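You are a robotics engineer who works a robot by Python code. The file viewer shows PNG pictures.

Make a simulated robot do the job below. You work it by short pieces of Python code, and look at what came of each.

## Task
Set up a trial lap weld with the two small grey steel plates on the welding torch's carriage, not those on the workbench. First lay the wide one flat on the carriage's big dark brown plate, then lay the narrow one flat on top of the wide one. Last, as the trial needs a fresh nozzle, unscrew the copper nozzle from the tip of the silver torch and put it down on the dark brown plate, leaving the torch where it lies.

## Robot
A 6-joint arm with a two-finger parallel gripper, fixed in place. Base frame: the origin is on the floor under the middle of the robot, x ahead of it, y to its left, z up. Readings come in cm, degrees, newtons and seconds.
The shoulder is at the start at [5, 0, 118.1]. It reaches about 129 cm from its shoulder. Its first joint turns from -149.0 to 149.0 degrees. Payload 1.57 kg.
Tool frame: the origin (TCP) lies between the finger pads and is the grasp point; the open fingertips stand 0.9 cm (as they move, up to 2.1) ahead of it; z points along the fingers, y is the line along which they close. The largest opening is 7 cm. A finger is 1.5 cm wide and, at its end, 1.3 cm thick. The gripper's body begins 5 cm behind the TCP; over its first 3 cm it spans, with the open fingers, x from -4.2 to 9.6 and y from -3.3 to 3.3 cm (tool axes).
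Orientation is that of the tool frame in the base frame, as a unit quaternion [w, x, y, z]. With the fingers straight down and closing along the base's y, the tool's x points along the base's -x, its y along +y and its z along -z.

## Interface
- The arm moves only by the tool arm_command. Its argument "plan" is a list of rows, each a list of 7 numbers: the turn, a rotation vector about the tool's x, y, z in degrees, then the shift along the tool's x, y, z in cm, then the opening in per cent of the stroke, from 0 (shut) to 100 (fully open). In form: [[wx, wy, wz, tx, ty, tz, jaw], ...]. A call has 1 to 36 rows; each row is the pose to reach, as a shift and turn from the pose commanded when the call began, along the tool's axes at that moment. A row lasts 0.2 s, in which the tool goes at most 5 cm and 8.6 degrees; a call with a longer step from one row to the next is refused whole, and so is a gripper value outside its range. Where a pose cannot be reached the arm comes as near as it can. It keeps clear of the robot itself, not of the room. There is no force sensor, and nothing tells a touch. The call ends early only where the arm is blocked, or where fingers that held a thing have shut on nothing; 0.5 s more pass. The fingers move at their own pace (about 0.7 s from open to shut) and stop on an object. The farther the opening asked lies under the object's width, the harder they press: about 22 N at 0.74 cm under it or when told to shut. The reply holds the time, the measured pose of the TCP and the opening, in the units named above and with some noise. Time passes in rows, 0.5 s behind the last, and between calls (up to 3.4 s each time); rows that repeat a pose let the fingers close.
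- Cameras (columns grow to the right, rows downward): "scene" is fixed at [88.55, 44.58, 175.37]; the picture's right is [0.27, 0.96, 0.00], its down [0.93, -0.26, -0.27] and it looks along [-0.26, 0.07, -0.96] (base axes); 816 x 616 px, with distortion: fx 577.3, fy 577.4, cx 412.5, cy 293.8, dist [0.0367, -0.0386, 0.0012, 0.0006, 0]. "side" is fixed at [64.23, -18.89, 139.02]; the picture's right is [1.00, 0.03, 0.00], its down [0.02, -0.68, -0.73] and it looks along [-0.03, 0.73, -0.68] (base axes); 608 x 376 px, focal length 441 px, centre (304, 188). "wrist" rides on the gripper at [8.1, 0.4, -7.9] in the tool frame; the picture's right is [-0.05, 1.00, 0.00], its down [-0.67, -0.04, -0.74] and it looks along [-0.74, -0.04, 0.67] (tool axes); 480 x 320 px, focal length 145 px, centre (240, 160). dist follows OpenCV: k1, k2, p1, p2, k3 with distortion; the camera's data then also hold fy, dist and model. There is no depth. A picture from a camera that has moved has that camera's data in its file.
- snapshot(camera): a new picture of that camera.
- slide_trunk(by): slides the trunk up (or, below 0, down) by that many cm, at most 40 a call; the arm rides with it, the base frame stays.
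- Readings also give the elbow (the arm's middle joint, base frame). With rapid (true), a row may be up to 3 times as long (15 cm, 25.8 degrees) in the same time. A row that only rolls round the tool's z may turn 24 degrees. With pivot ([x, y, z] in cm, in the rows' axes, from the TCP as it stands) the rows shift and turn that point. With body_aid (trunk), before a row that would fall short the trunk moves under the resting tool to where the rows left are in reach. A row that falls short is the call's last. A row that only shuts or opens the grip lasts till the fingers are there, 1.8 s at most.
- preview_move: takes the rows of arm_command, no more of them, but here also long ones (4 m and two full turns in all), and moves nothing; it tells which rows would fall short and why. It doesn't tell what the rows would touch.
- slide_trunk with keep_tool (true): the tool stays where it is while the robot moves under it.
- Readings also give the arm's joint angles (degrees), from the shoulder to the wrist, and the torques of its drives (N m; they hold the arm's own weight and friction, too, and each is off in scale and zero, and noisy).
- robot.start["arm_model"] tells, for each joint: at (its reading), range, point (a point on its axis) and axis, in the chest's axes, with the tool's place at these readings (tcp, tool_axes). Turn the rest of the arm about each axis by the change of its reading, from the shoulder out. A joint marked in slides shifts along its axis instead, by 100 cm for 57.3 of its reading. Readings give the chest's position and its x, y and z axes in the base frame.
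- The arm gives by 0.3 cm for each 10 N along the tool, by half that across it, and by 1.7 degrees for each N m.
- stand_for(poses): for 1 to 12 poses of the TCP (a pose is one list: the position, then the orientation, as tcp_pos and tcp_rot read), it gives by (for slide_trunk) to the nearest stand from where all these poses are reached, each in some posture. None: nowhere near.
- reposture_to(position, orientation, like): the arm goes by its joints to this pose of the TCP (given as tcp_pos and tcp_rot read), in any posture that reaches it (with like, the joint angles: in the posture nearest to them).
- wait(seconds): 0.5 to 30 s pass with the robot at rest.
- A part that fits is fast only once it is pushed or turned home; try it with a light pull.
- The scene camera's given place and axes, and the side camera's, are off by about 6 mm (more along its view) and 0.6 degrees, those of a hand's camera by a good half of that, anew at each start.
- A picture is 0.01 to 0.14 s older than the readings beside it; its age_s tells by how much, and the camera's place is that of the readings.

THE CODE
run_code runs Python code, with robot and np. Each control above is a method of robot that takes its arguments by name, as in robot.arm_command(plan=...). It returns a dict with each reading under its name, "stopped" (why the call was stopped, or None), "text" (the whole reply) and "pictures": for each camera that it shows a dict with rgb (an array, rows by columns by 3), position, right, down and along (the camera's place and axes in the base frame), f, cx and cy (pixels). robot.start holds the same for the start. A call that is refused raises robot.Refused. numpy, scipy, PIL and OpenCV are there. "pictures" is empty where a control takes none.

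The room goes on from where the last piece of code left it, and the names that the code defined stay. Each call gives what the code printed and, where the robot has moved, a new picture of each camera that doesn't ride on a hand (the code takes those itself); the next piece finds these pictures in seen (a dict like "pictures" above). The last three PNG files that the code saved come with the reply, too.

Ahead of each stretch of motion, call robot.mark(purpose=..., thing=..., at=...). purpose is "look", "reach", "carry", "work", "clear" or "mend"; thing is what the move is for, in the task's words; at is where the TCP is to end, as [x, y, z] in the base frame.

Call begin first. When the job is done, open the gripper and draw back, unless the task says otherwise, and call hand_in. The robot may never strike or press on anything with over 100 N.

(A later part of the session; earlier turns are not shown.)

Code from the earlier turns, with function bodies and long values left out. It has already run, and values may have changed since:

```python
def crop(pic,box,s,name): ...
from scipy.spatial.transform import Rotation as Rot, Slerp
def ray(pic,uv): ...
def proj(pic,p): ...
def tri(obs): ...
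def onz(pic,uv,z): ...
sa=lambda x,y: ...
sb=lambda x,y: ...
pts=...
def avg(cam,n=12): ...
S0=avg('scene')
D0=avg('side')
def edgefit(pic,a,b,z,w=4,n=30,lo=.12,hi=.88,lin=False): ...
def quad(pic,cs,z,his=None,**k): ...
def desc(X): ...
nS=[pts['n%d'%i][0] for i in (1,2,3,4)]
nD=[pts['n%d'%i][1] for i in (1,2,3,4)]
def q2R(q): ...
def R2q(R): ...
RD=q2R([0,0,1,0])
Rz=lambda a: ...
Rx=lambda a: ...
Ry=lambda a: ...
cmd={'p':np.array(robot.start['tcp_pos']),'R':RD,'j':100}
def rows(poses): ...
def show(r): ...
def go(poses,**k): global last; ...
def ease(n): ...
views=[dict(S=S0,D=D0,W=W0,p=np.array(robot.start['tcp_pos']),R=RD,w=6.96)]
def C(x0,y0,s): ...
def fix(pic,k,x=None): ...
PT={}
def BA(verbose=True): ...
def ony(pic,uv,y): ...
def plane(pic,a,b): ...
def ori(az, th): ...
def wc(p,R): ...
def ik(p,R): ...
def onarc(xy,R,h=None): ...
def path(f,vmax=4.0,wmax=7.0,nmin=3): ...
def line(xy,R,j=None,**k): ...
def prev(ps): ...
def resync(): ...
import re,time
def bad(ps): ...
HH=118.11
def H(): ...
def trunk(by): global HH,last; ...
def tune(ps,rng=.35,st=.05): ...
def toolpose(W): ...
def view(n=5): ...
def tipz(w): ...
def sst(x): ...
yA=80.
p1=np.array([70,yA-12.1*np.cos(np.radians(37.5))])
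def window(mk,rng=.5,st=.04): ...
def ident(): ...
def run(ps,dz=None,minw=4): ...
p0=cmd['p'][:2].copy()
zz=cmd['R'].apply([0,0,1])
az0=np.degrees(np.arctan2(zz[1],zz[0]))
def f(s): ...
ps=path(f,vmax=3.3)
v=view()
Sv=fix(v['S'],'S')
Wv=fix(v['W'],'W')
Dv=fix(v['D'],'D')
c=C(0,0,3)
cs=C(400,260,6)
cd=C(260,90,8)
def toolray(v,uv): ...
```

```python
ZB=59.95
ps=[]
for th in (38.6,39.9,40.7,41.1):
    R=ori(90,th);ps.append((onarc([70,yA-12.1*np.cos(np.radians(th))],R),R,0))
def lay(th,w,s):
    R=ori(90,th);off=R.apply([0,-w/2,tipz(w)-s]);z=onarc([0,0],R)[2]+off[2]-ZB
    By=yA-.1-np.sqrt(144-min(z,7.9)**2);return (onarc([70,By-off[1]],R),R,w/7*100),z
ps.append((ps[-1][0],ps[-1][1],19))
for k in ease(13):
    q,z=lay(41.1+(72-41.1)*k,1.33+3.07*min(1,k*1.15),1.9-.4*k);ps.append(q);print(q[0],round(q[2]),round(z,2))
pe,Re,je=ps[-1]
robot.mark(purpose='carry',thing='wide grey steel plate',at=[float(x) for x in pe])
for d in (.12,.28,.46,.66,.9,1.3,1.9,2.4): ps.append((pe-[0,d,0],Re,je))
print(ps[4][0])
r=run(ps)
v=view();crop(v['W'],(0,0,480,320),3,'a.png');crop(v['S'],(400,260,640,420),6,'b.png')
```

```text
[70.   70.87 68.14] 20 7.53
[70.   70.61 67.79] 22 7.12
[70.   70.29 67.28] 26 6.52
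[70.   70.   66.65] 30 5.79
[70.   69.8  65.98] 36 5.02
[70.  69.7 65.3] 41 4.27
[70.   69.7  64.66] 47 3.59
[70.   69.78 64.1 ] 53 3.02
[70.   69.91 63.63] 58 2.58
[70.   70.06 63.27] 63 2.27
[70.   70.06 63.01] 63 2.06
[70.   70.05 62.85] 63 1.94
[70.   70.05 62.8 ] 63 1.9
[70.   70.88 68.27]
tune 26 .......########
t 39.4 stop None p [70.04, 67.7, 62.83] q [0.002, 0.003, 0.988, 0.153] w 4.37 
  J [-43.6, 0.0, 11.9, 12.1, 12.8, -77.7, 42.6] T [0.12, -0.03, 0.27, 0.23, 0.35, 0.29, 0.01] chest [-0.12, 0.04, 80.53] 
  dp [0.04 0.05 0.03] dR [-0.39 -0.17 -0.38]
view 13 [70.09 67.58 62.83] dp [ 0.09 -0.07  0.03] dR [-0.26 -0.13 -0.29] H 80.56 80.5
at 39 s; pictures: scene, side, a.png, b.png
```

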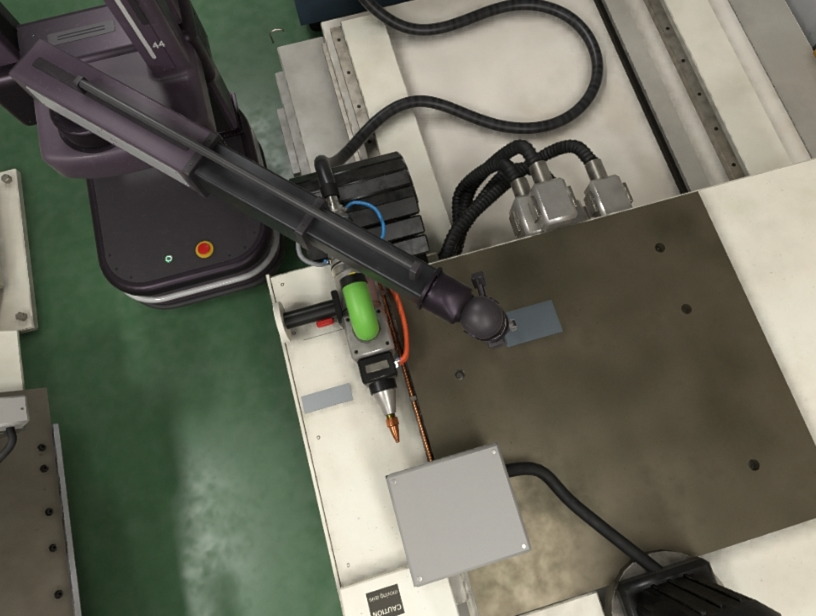

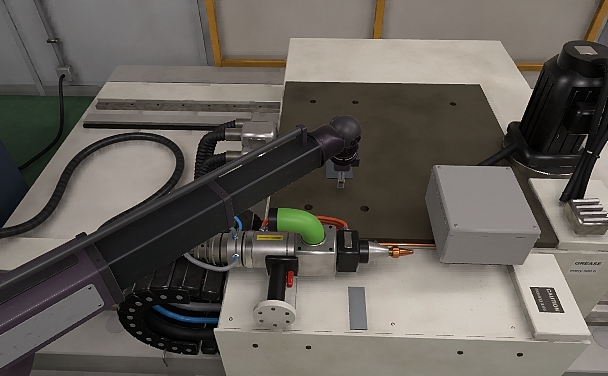

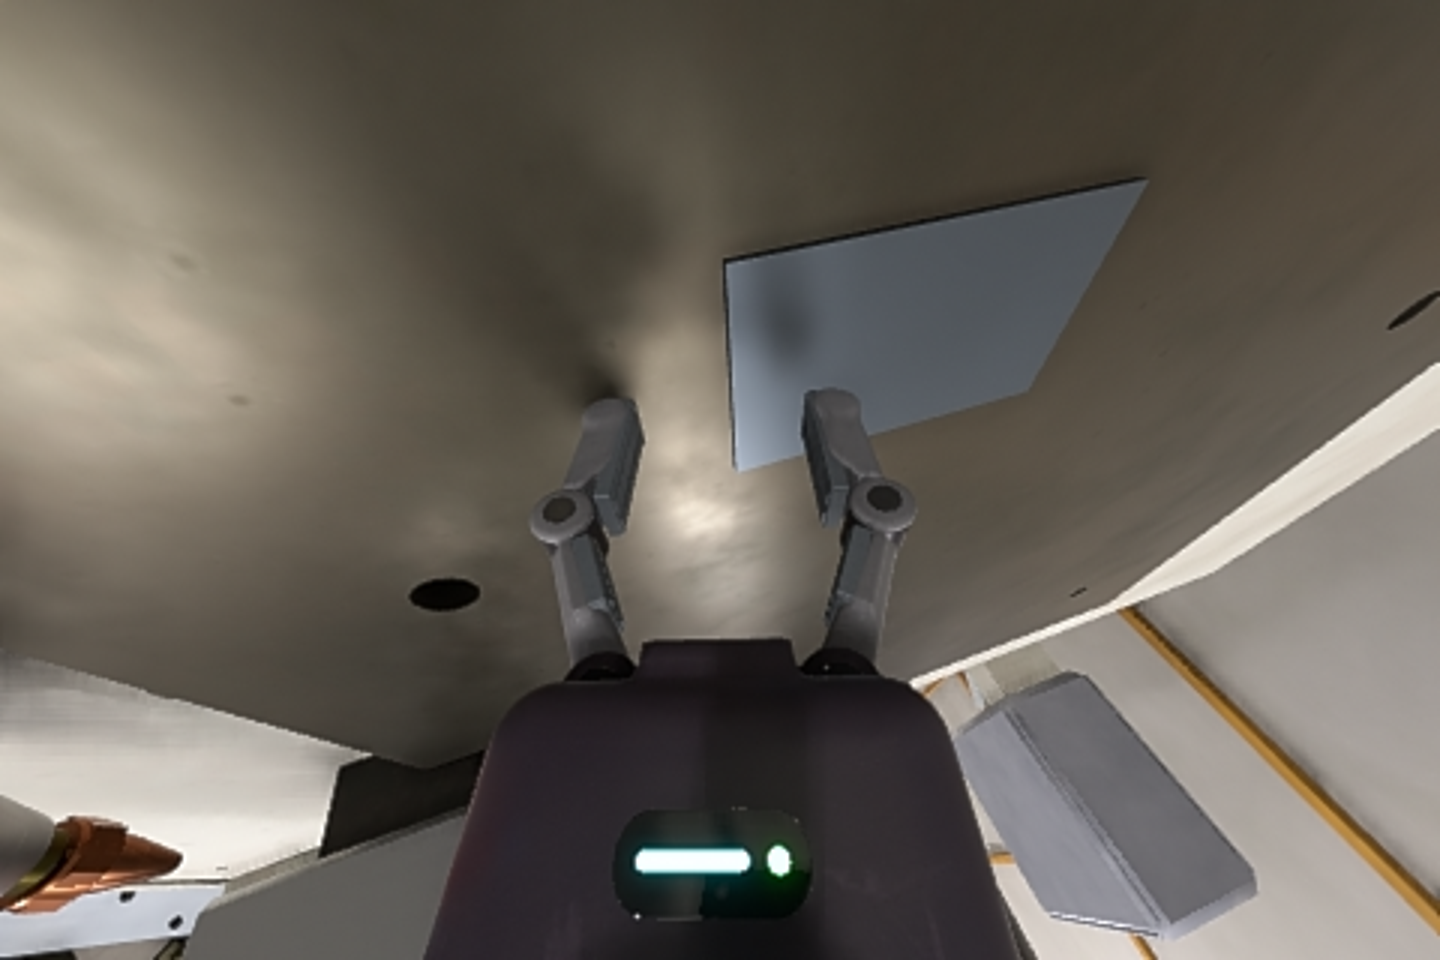

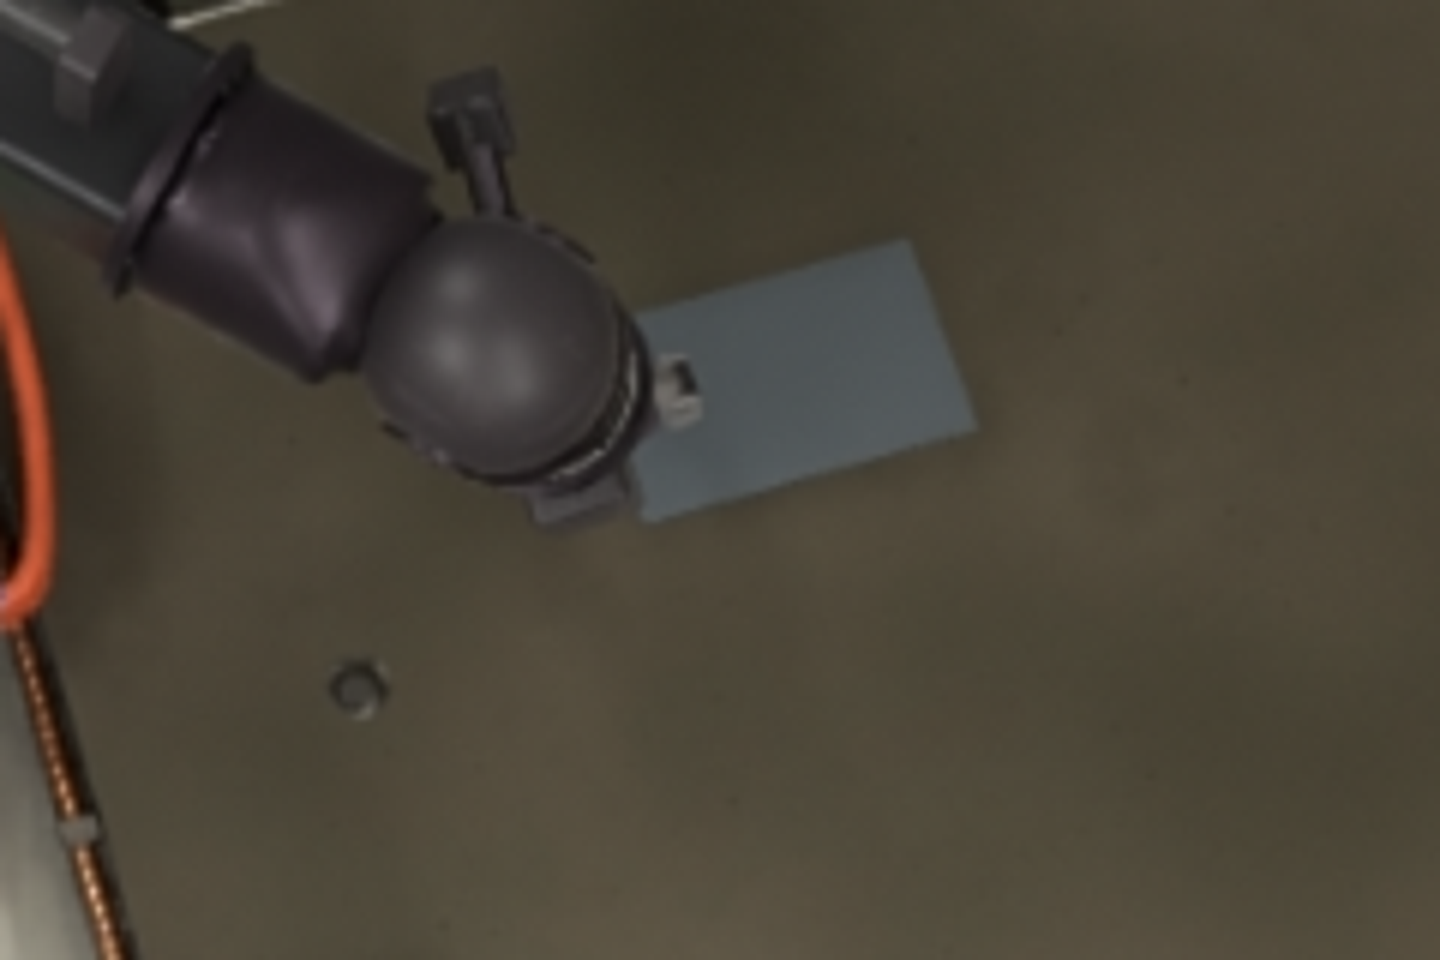

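```python
Sv=fix(v['S'],'S');Wv=fix(v['W'],'W')
XW=np.array([tri([(Sv,cs(*a)),(Wv,c(*b))])[0] for a,b in [((909,238),(1148,179)),((979,429),(1029,391)),((644,523),(738,470))]]);print(XW,onz(Wv,c(727,263),XW[:,2].mean()))
XN=np.array([PT['n%d'%i] for i in (1,2,3,4)]);desc(XN);pn=XN.mean(0)
robot.mark(purpose='clear',thing='wide grey steel plate',at=[70,67.6,73.8])
r=trunk(11)
ident()
RN=Rz(90)*RD
p0=cmd['p'][:2].copy();sl=Slerp([0,1],Rot.concatenate([cmd['R'],RN]));j0=cmd['j']
ps=path(lambda s:(onarc(p0+(pn[:2]-p0)*s+np.array([2.5,0])*np.sin(np.pi*s),sl(s)),sl(s),j0+(72-j0)*s),wmax=7.5)
robot.mark(purpose='reach',thing='narrow grey steel plate',at=[float(pn[0]),float(pn[1]),60.0])
r=run(ps)
v=view();crop(v['W'],(0,0,480,320),3,'a.png');crop(v['S'],(400,260,640,420),6,'b.png')
```

```text
[[66.46 80.87 60.17]
 [73.44 80.86 60.29]
 [73.4  68.89 60.26]] [66.56 68.77 60.24]
[71.35 36.22 74.83 36.12 74.9  26.16 71.43 26.13] ctr [73.13 31.16 58.17] sides [ 3.48  9.96  3.47 10.09] ang 90.44
t 41.2 stop None p [70.05, 67.73, 73.66] q [0.002, 0.003, 0.988, 0.152] w 4.37 
  J [-43.7, 0.0, 11.9, 12.1, 12.8, -77.7, 42.6] T [0.04, -0.03, -0.19, 0.07, 0.43, 0.39, -0.01] chest [0.04, -0.05, 91.52] 
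  dp [ 0.05  0.08 -0.14] dR [-0.51 -0.17 -0.38]
    ........##########........ -0.0
    .........#########........ 0.02
    .............########..... 0.16
   corr [-0.23 -0.29  0.  ] -2.4424906541753446e-16
tune 19 ..#######......
t 45.4 stop None p [73.08, 31.14, 72.96] q [0.001, -0.706, 0.708, 0.002] w 4.95 
  J [-24.6, 0.0, 7.6, 7.8, 0.2, -89.9, -65.3] T [-0.36, -0.02, 0.1, 0.14, -0.06, -0.08, 0.07] chest [-0.02, -0.09, 91.47] 
  dp [-0.05 -0.02  0.07] dR [ 0.24  0.08 -0.16]
view 14 [72.88 31.28 73.04] dp [-0.25  0.12  0.15] dR [ 0.15  0.02 -0.08] H 91.65 91.5
at 45 s; pictures: scene, side, a.png, b.png
```

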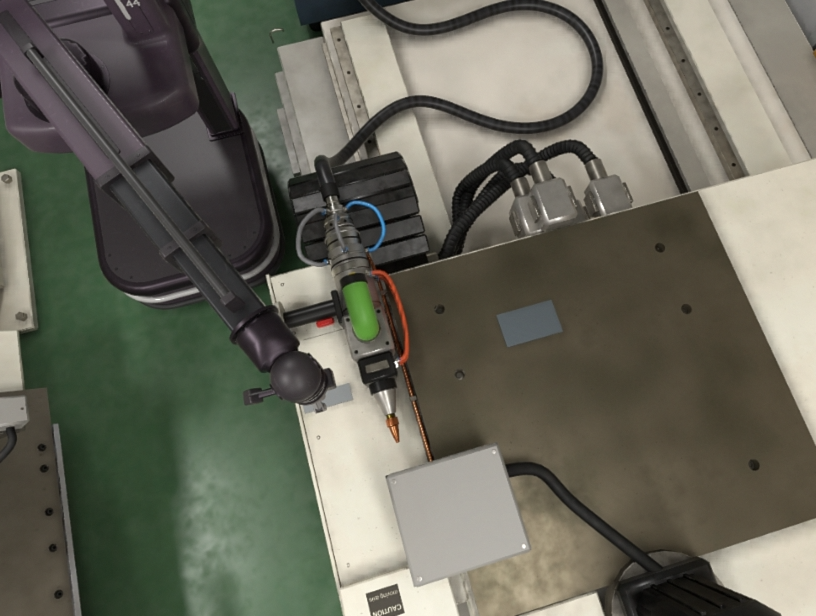

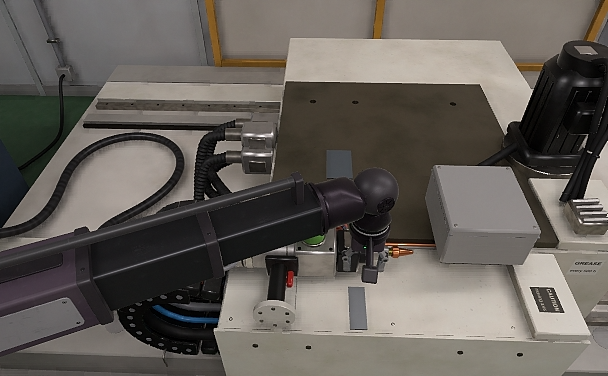

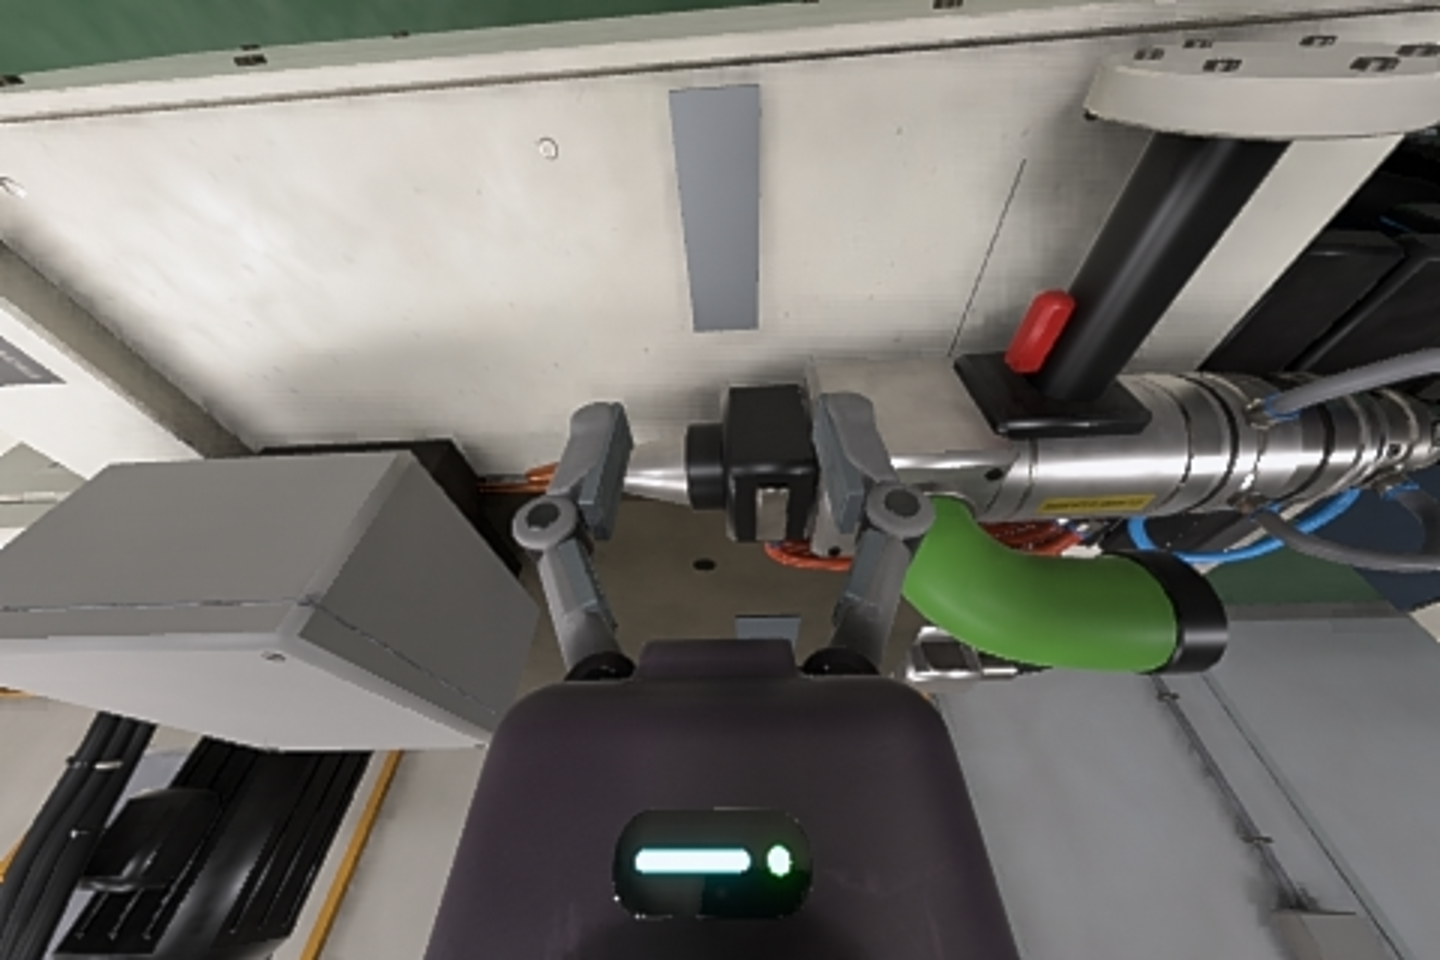

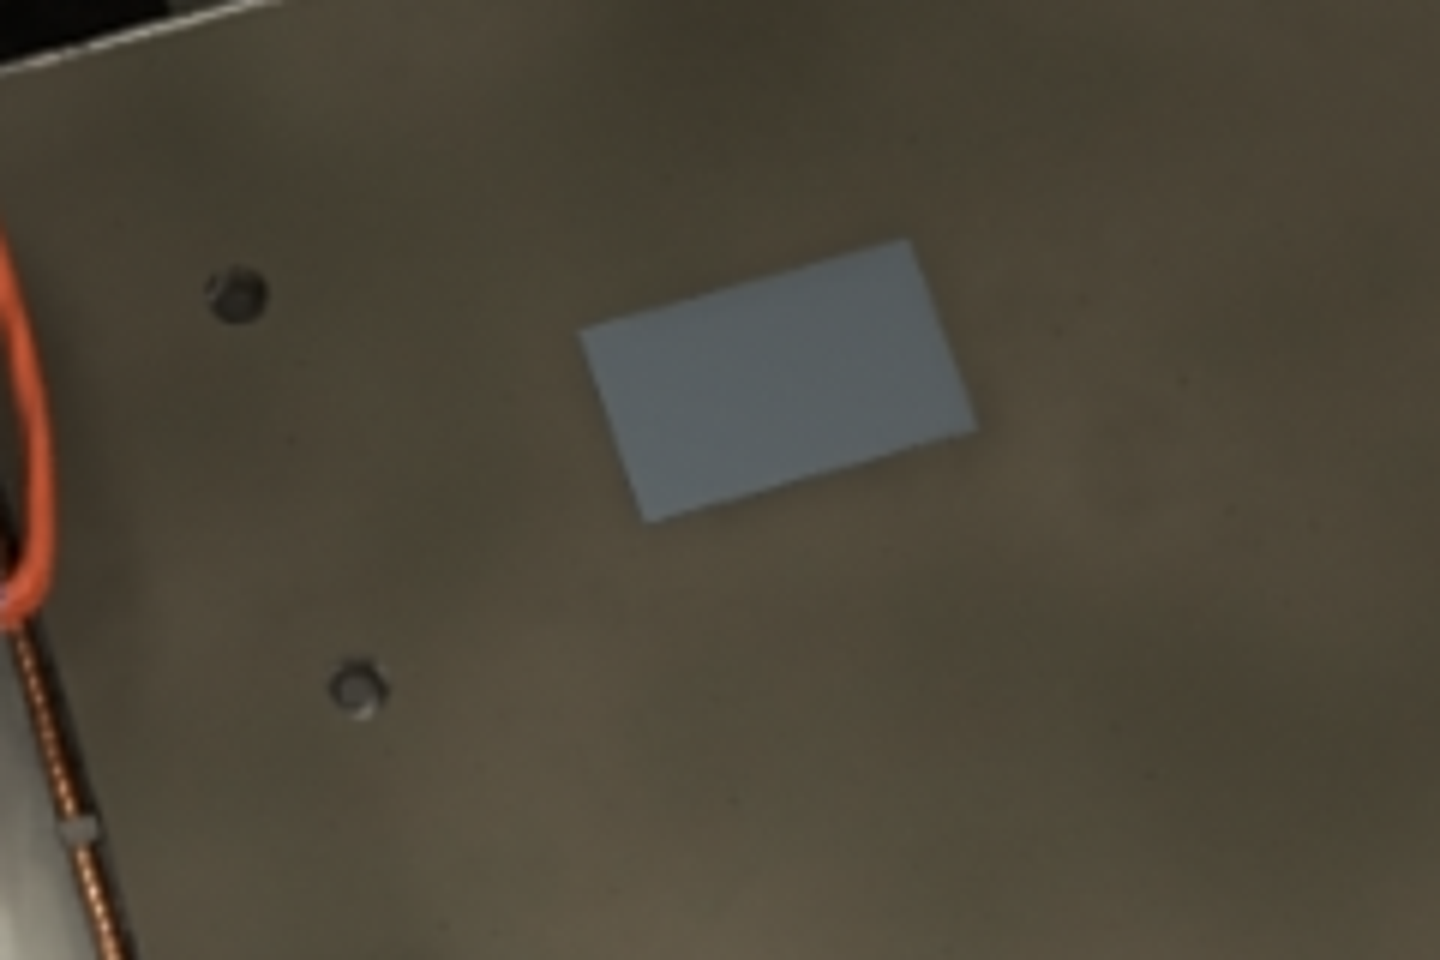

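```python
Sv=fix(v['S'],'S');Wv=fix(v['W'],'W');Sf=fix(S0,'S');Df=fix(D0,'D')
XW=np.array([onz(Sv,cs(*a),60.25) for a in [(909,238),(979,429),(644,524),(578,331)]]);desc(XW)
cw=[c(758,329),c(694,331),c(669,92),c(760,86)]
for z in (58.0,58.2,58.4): desc(np.array([onz(Wv,a,z) for a in cw]))
print([tri([(Sf,a),(Wv,b),(Df,e)])[0] for a,b,e in zip(nS,cw,nD)],tri([(Sf,pts['screw'][0]),(Df,pts['screw'][1]),(Wv,c(547,148))]))
r=trunk(60.8-v['p'][2])
v=view(8);crop(v['W'],(170,10,320,210),6,'a.png');crop(v['W'],(0,0,480,320),3,'b.png')
```

```text
[66.38 80.9  73.39 80.93 73.42 68.95 66.44 68.88] ctr [69.91 74.91 60.25] sides [ 7.   11.98  6.99 12.02] ang 90.21
[71.03 36.29 74.59 36.21 74.56 26.21 71.06 26.22] ctr [72.81 31.23 58.  ] sides [ 3.56 10.    3.5  10.07] ang 89.98
[71.04 36.18 74.57 36.1  74.54 26.19 71.07 26.2 ] ctr [72.81 31.17 58.2 ] sides [3.53 9.91 3.47 9.98] ang 89.98
[71.06 36.06 74.56 35.99 74.52 26.16 71.08 26.18] ctr [72.8 31.1 58.4] sides [3.5  9.82 3.44 9.89] ang 89.98
[array([71.23, 36.23, 58.04]), array([74.75, 36.1 , 58.23]), array([74.76, 26.19, 58.03]), array([71.31, 26.16, 57.97])] (array([80.02, 27.68, 57.87]), array([0.07, 0.08, 0.12]))
t 47.3 stop None p [72.97, 31.1, 60.67] q [0.001, -0.706, 0.709, 0.002] w 4.95 
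  J [-24.6, 0.0, 7.6, 7.8, 0.2, -90.0, -65.2] T [0.17, -0.03, -0.09, 0.06, -0.03, -0.02, -0.01] chest [-0.02, -0.09, 79.15] 
  dp [-0.16 -0.06  0.02] dR [ 0.24  0.08 -0.24]
view 15 [72.8  31.3  60.61] dp [-0.32  0.14 -0.04] dR [ 0.23  0.11 -0.13] H 79.22 79.26
at 47 s; pictures: scene, side, a.png, b.png
```

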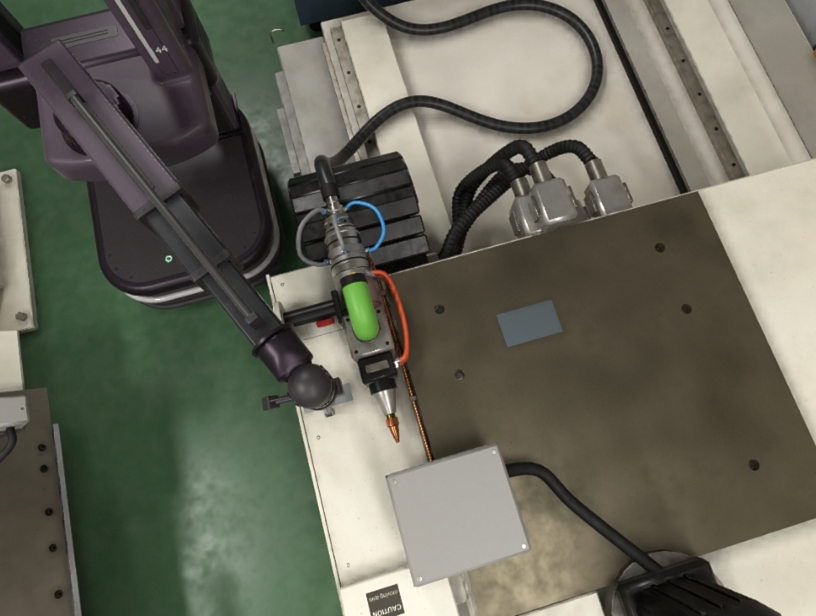

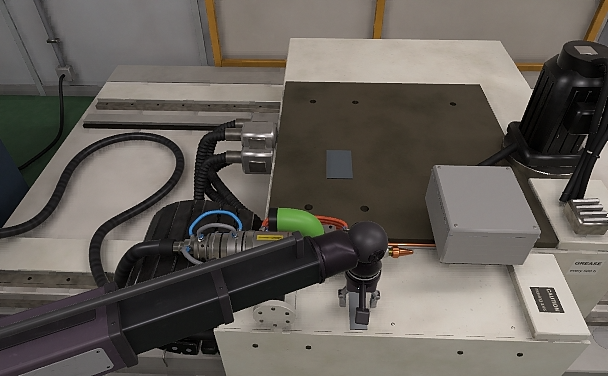

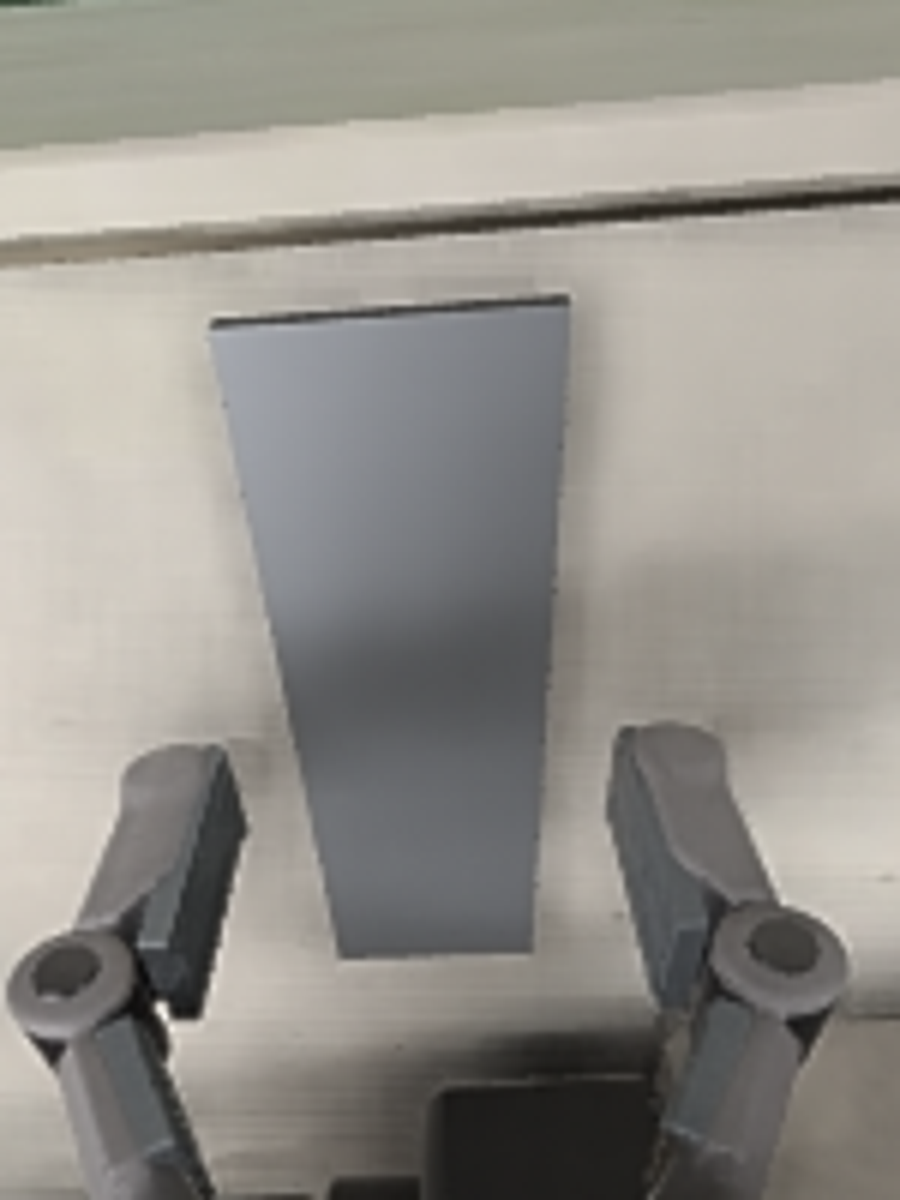

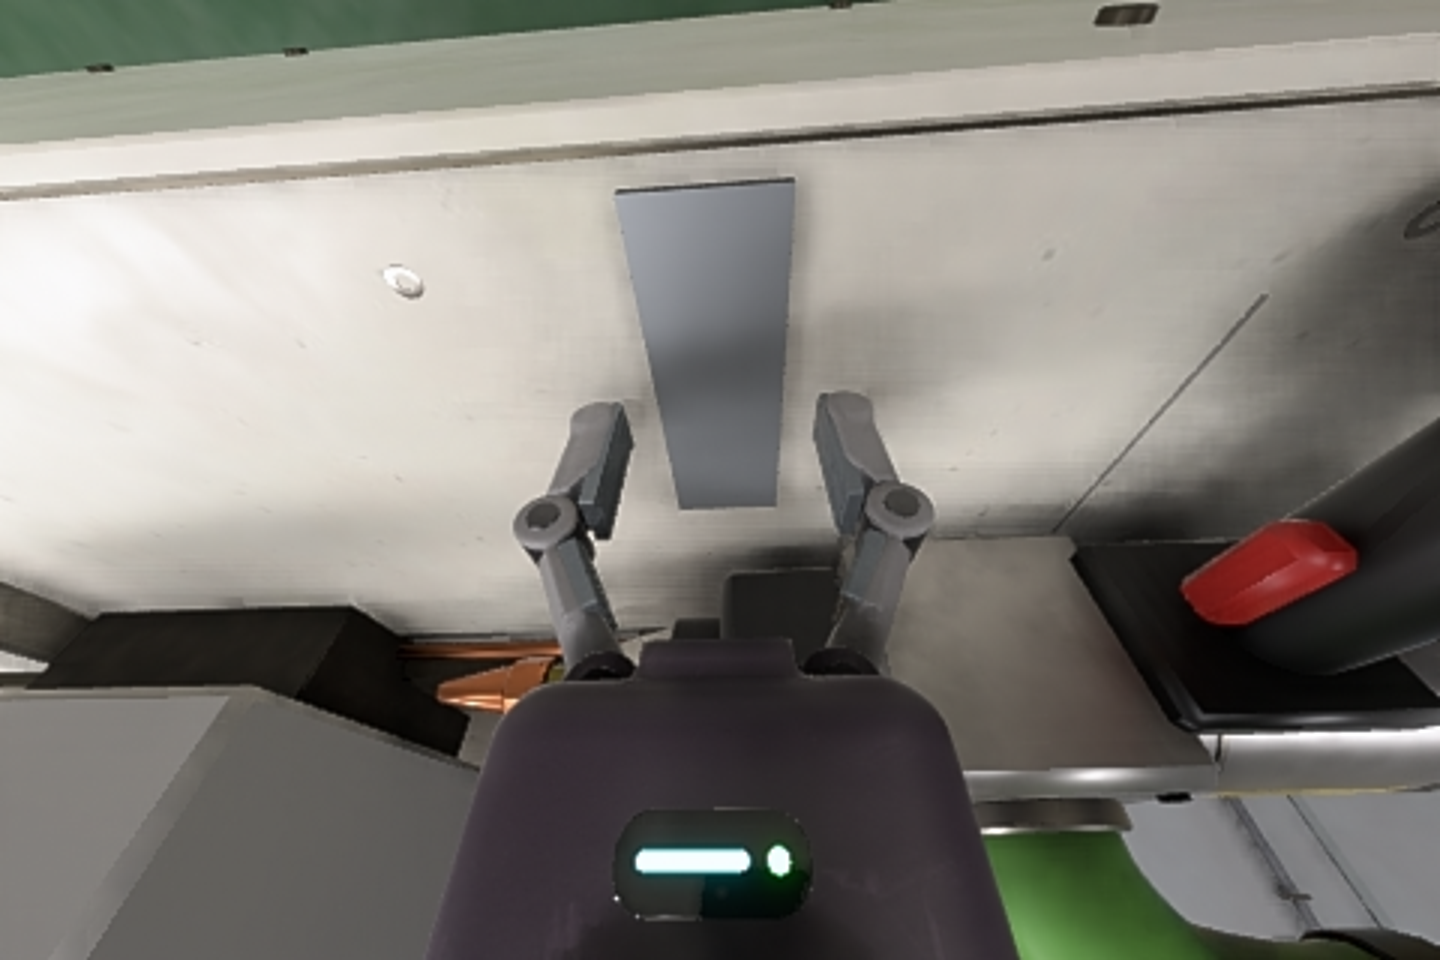

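```python
c6=C(170,10,6)
cw2=[c6(532,953),c6(339,960),c6(210,331),c6(571,305)]
Wv=fix(v['W'],'W')
for z in (58.0,58.1,58.2): desc(np.array([onz(Wv,a,z) for a in cw2]))
print([tri([(fix(views[14]['W'],'W'),a),(Wv,b)])[0] for a,b in zip(cw,cw2)])
a=onz(Wv,cw2[3],58.1);print('bottom',ony(Wv,c6(570,295),a[1]))
def pair(v,a,b,w):
    o,d1=toolray(v,a);_,d2=toolray(v,b)
    t=np.linalg.lstsq(np.c_[-d1,d2],[0,w,0],rcond=None)[0];return o+t[0]*d1,o+t[1]*d2
print(pair(v,c6(222,746),c6(618,727),4.95),pair(v,c6(248,826),c6(605,806),4.95),tipz(4.95))
for uv,x in [((222,746),.72),((618,727),.72),((248,826),-.72),((605,806),-.72)]:
    o,d=toolray(v,c6(*uv));print(o+d*(x-o[0])/d[0])
for vi,uv in [(8,(432,547)),(8,(650,535)),(9,(560,535))]:
    o,d=toolray(views[vi],C(150,40,6)(*uv));print(views[vi]['w'],o+d*(.72-o[0])/d[0])
```

```text
[71.04 36.44 74.61 36.43 74.61 26.29 71.07 26.26] ctr [72.83 31.35 58.  ] sides [ 3.58 10.15  3.53 10.18] ang 90.09
[71.05 36.31 74.59 36.3  74.59 26.26 71.09 26.24] ctr [72.83 31.28 58.1 ] sides [ 3.54 10.04  3.5  10.07] ang 90.09
[71.06 36.18 74.57 36.17 74.56 26.23 71.1  26.21] ctr [72.83 31.2  58.2 ] sides [3.51 9.94 3.46 9.97] ang 90.09
[array([71.05, 36.17, 58.21]), array([74.56, 36.05, 58.3 ]), array([74.51, 26.16, 58.47]), array([71.09, 26.21, 58.18])]
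bottom [71.06 26.24 57.78]
(array([ 0.84, -2.47,  1.44]), array([0.86, 2.48, 1.45])) (array([-0.64, -2.46,  1.55]), array([-0.59,  2.49,  1.6 ])) 1.6594065516599814
[ 0.72 -2.53  1.6 ]
[0.72 2.52 1.63]
[-0.72 -2.49  1.63]
[-0.72  2.52  1.74]
2.83 [ 0.72 -1.39  1.91]
2.83 [0.72 1.44 1.96]
0.31 [0.72 0.28 2.05]
at 47 s; pictures: none, as the robot has not moved
```

```python
r=trunk(-.83)
r=go([(cmd['p'].copy(),cmd['R'],j) for j in (60,34)])
v=view(8);crop(v['W'],(170,10,320,210),6,'a.png');crop(v['D'],(320,260,400,340),10,'b.png')
Hn=HH;zn=v['p'][2]
```

```text
t 48.0 stop None p [72.91, 31.16, 59.78] q [0.001, -0.706, 0.709, 0.002] w 4.95 
  J [-24.6, 0.0, 7.6, 7.8, 0.2, -90.0, -65.2] T [-0.12, -0.03, -0.15, -0.04, -0.02, -0.02, -0.01] chest [-0.02, -0.14, 78.3] 
  dp [-0.22  0.   -0.04] dR [ 0.24  0.08 -0.24]
t 49.2 stop None p [72.84, 31.28, 59.97] q [0.0, -0.706, 0.709, 0.001] w 3.52 
  J [-24.6, 0.0, 7.6, 7.7, 0.1, -90.0, -65.2] T [1.59, -0.02, 1.15, 0.82, -0.39, 0.45, -0.03] chest [-0.09, 0.03, 78.51] 
  dp [-0.29  0.12  0.15] dR [ 0.08  0.08 -0.24]
view 16 [72.83 31.16 59.91] dp [-0.3  -0.    0.09] dR [ 0.05  0.05 -0.2 ] H 78.52 78.43
at 49 s; pictures: scene, side, a.png, b.png
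```

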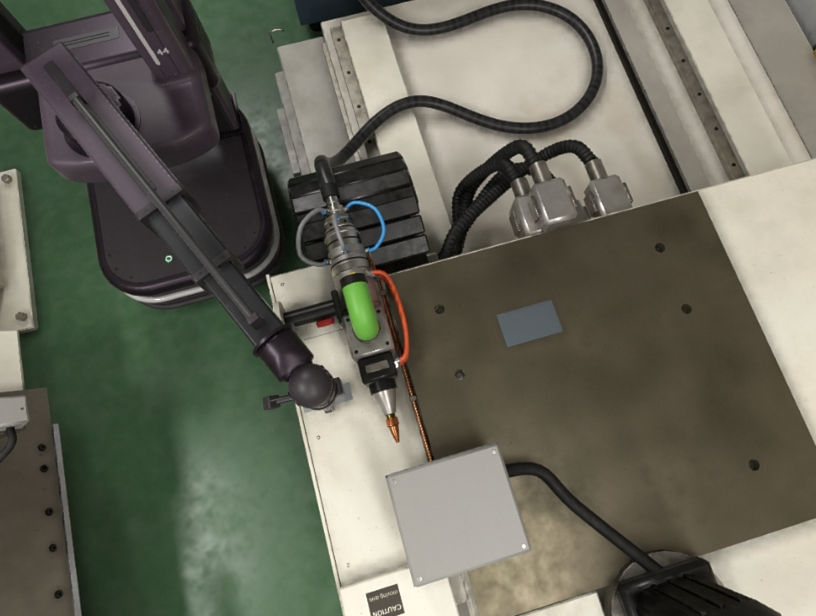

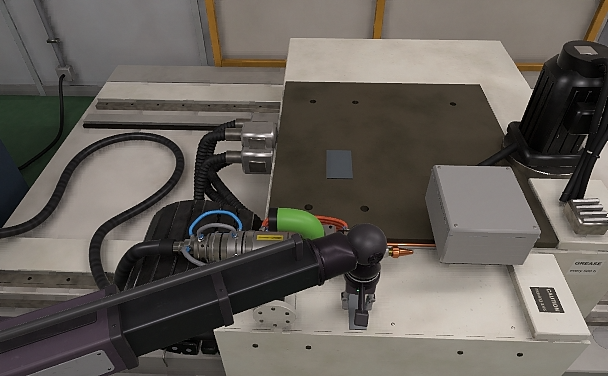

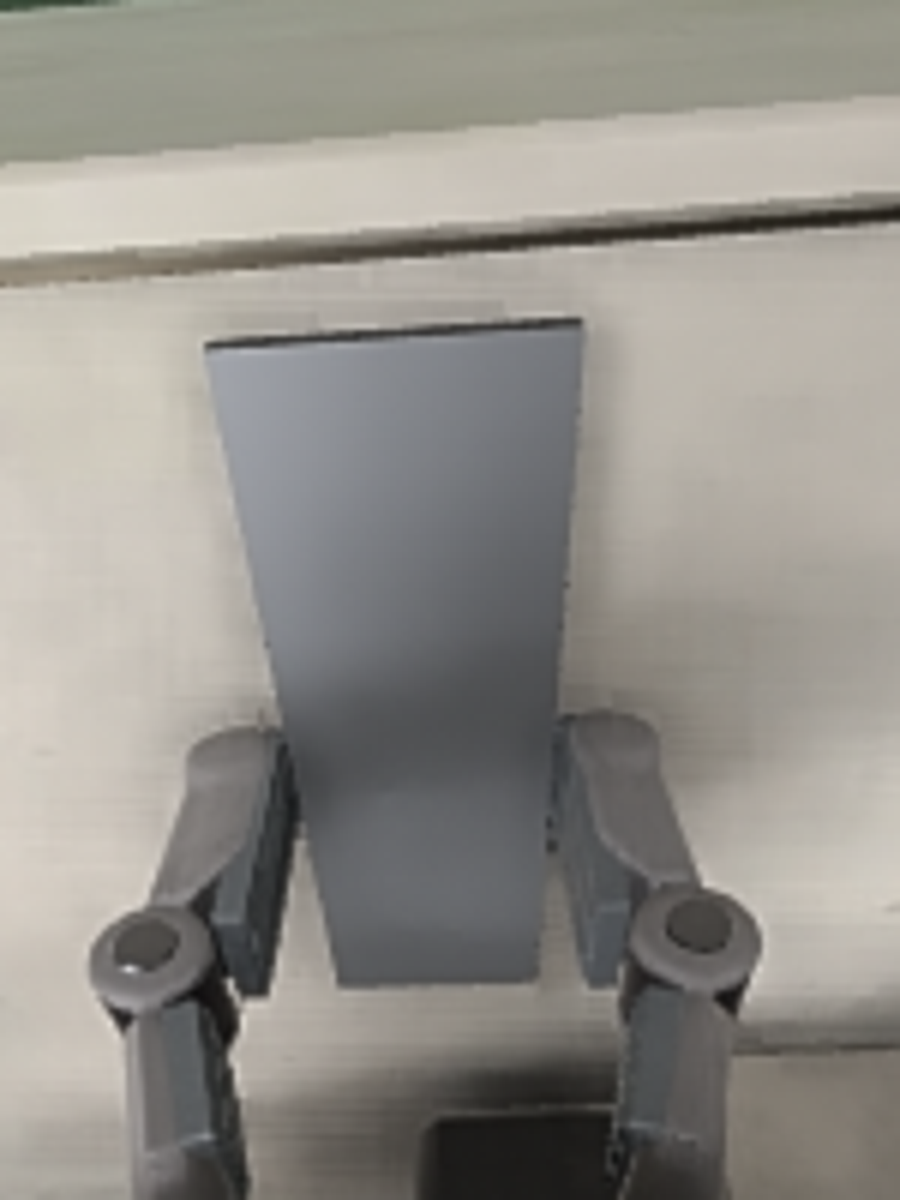

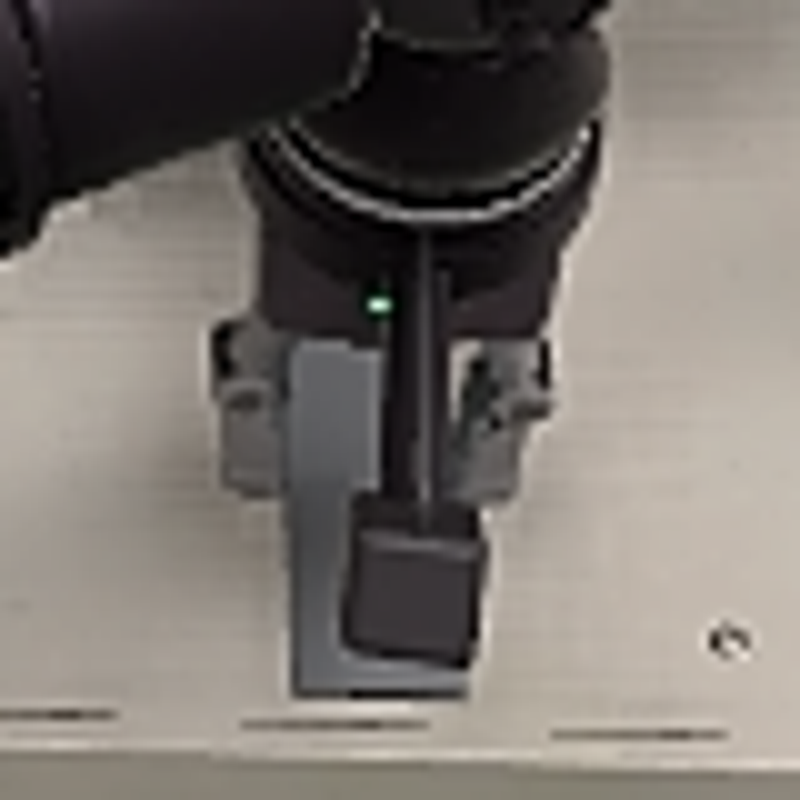

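```python
pw=XW.mean(0)
robot.mark(purpose='carry',thing='narrow grey steel plate',at=[float(pw[0]),float(pw[1]),62.3])
r=trunk(13.)
v=view(8);crop(v['W'],(170,10,320,210),6,'a.png')
```

```text
t 51.2 stop None p [72.89, 31.21, 72.89] q [0.0, -0.706, 0.709, 0.001] w 3.52 
  J [-24.6, 0.0, 7.6, 7.8, 0.1, -89.9, -65.2] T [-0.06, -0.02, -0.01, 0.12, -0.03, -0.04, -0.01] chest [-0.12, 0.03, 91.45] 
  dp [-0.24  0.05  0.07] dR [ 0.08  0.08 -0.24]
view 17 [72.79 31.26 72.87] dp [-0.34  0.1   0.05] dR [ 0.13  0.04 -0.16] H 91.48 91.43
at 51 s; pictures: scene, side, a.png
```

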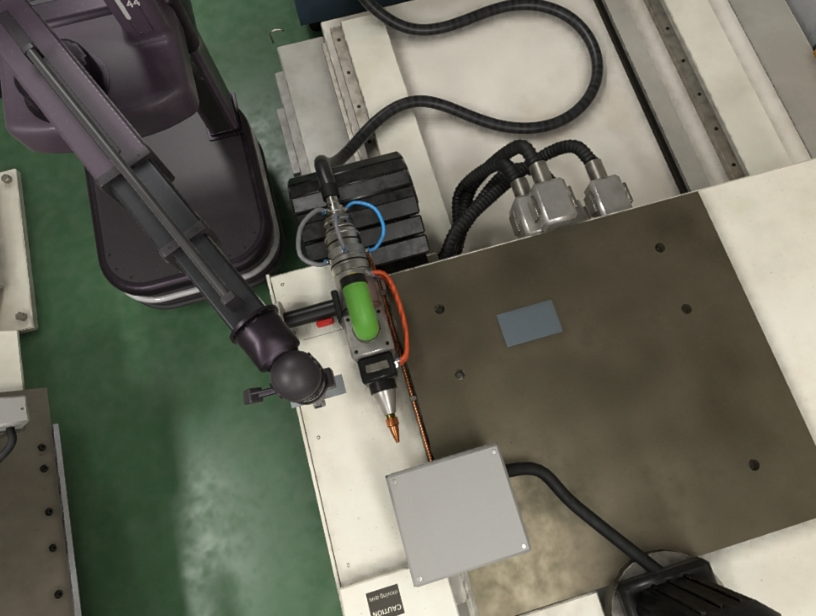

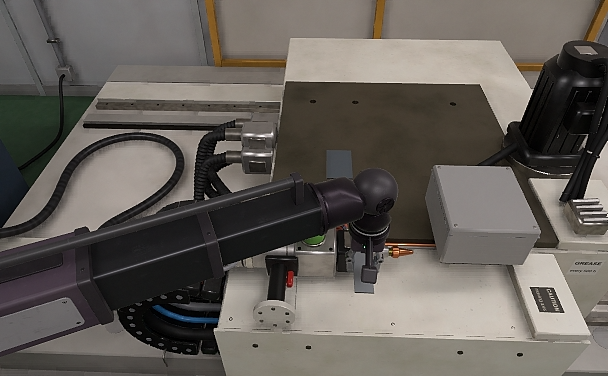

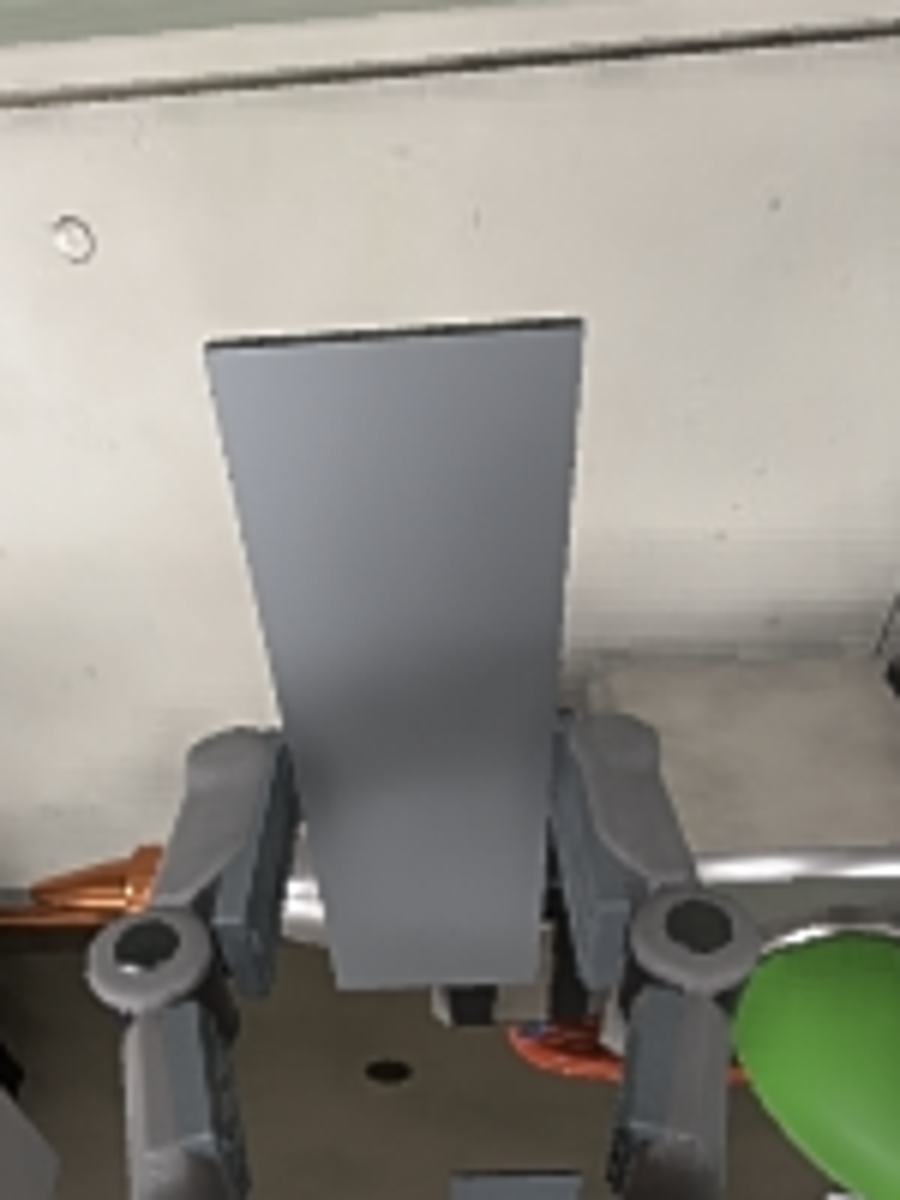

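```python
ident()
cmd['p'][:2]+=[-.2,.05]
p0=cmd['p'][:2].copy();sl=Slerp([0,1],Rot.concatenate([cmd['R'],Rz(.2)*RN]))
ps=path(lambda s:(onarc(p0+(pw[:2]-p0)*s+np.array([2.0,0])*np.sin(np.pi*s),sl(s)),sl(s),34),vmax=3.5)
r=run(ps)
v=view();crop(v['W'],(170,10,320,210),6,'a.png')
r=trunk(63.0-v['p'][2])
v=view(8);crop(v['W'],(150,10,340,210),6,'b.png');crop(v['D'],(300,110,380,200),10,'c.png')
```

```text
.........#########........ 0.02
    .........#######.......... -0.02
    ........########.......... -0.04
   corr [0.06 0.09 0.  ] 0.019999999999999747
tune 19 .....##........
19 would fall short: row 16 (row 16: the arm can't take that pose from this posture; short by 1.1 cm and 0.0 degrees; another posture of the arm reaches the last pose; with body_aid the robot looks for a place from which the rows are in reach)
Traceback (most recent call last):
  File "code31", line 5, in <module>
    r=run(ps)
  File "code23", line 8, in run
    if len(best)<minw: prev(ps);raise Exception('no window')
                                ^^^^^^^^^^^^^^^^^^^^^^^^^^^^
Exception: no window
at 51 s; pictures: scene, side
```

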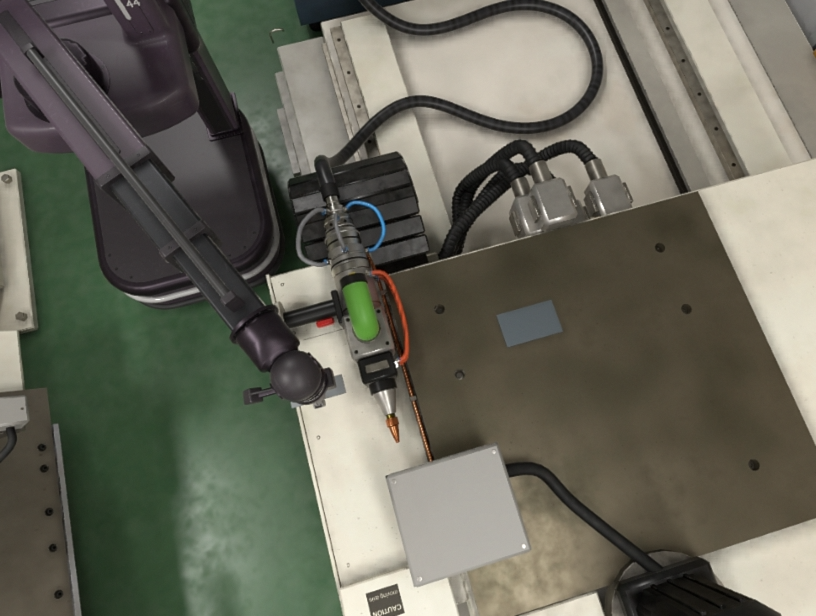

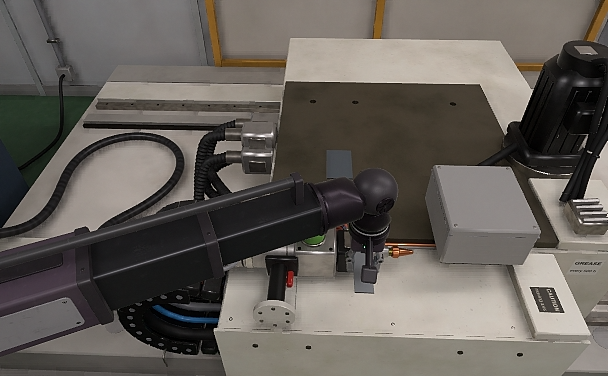

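```python
from scipy.ndimage import distance_transform_edt
def scan2(ps,r0=.2,r1=.32,st=.04):
    a=cmd['p'][:2];far=max(ps,key=lambda q:np.linalg.norm(q[0][:2]-a))[0][:2];L=np.linalg.norm(far-a);e=(far-a)/L
    A=np.arange(-r0,r0+.001,st);B=np.arange(-r1,r1+.001,st)
    ok=np.array([[not bad([(p+[0,0,d0+(d1-d0)*((p[:2]-a)@e)/L],R,j) for p,R,j in ps]) for d1 in B] for d0 in A])
    for d0,row in zip(A,ok): print('%5.2f'%d0,''.join('#' if o else '.' for o in row))
    dt=distance_transform_edt(np.pad(ok,1))[1:-1,1:-1];w=dt**3
    d0=(w.sum(1)@A)/w.sum();d1=(w.sum(0)@B)/w.sum();print(d0,d1,dt.max())
    return d0,d1,e,L
t0=time.time();d0,d1,e,L=scan2(ps);print(time.time()-t0)
```

```text
-0.20 .................
-0.16 ......###........
-0.12 ...######........
-0.08 ..######.........
-0.04 .#######.........
 0.00 ########.........
 0.04 ########.........
 0.08 ########.........
 0.12 ########.........
 0.16 ########.........
 0.20 ########.........
0.051331825798787416 -0.17012987941428823 4.0
35.763004779815674
at 51 s; pictures: scene, side
```

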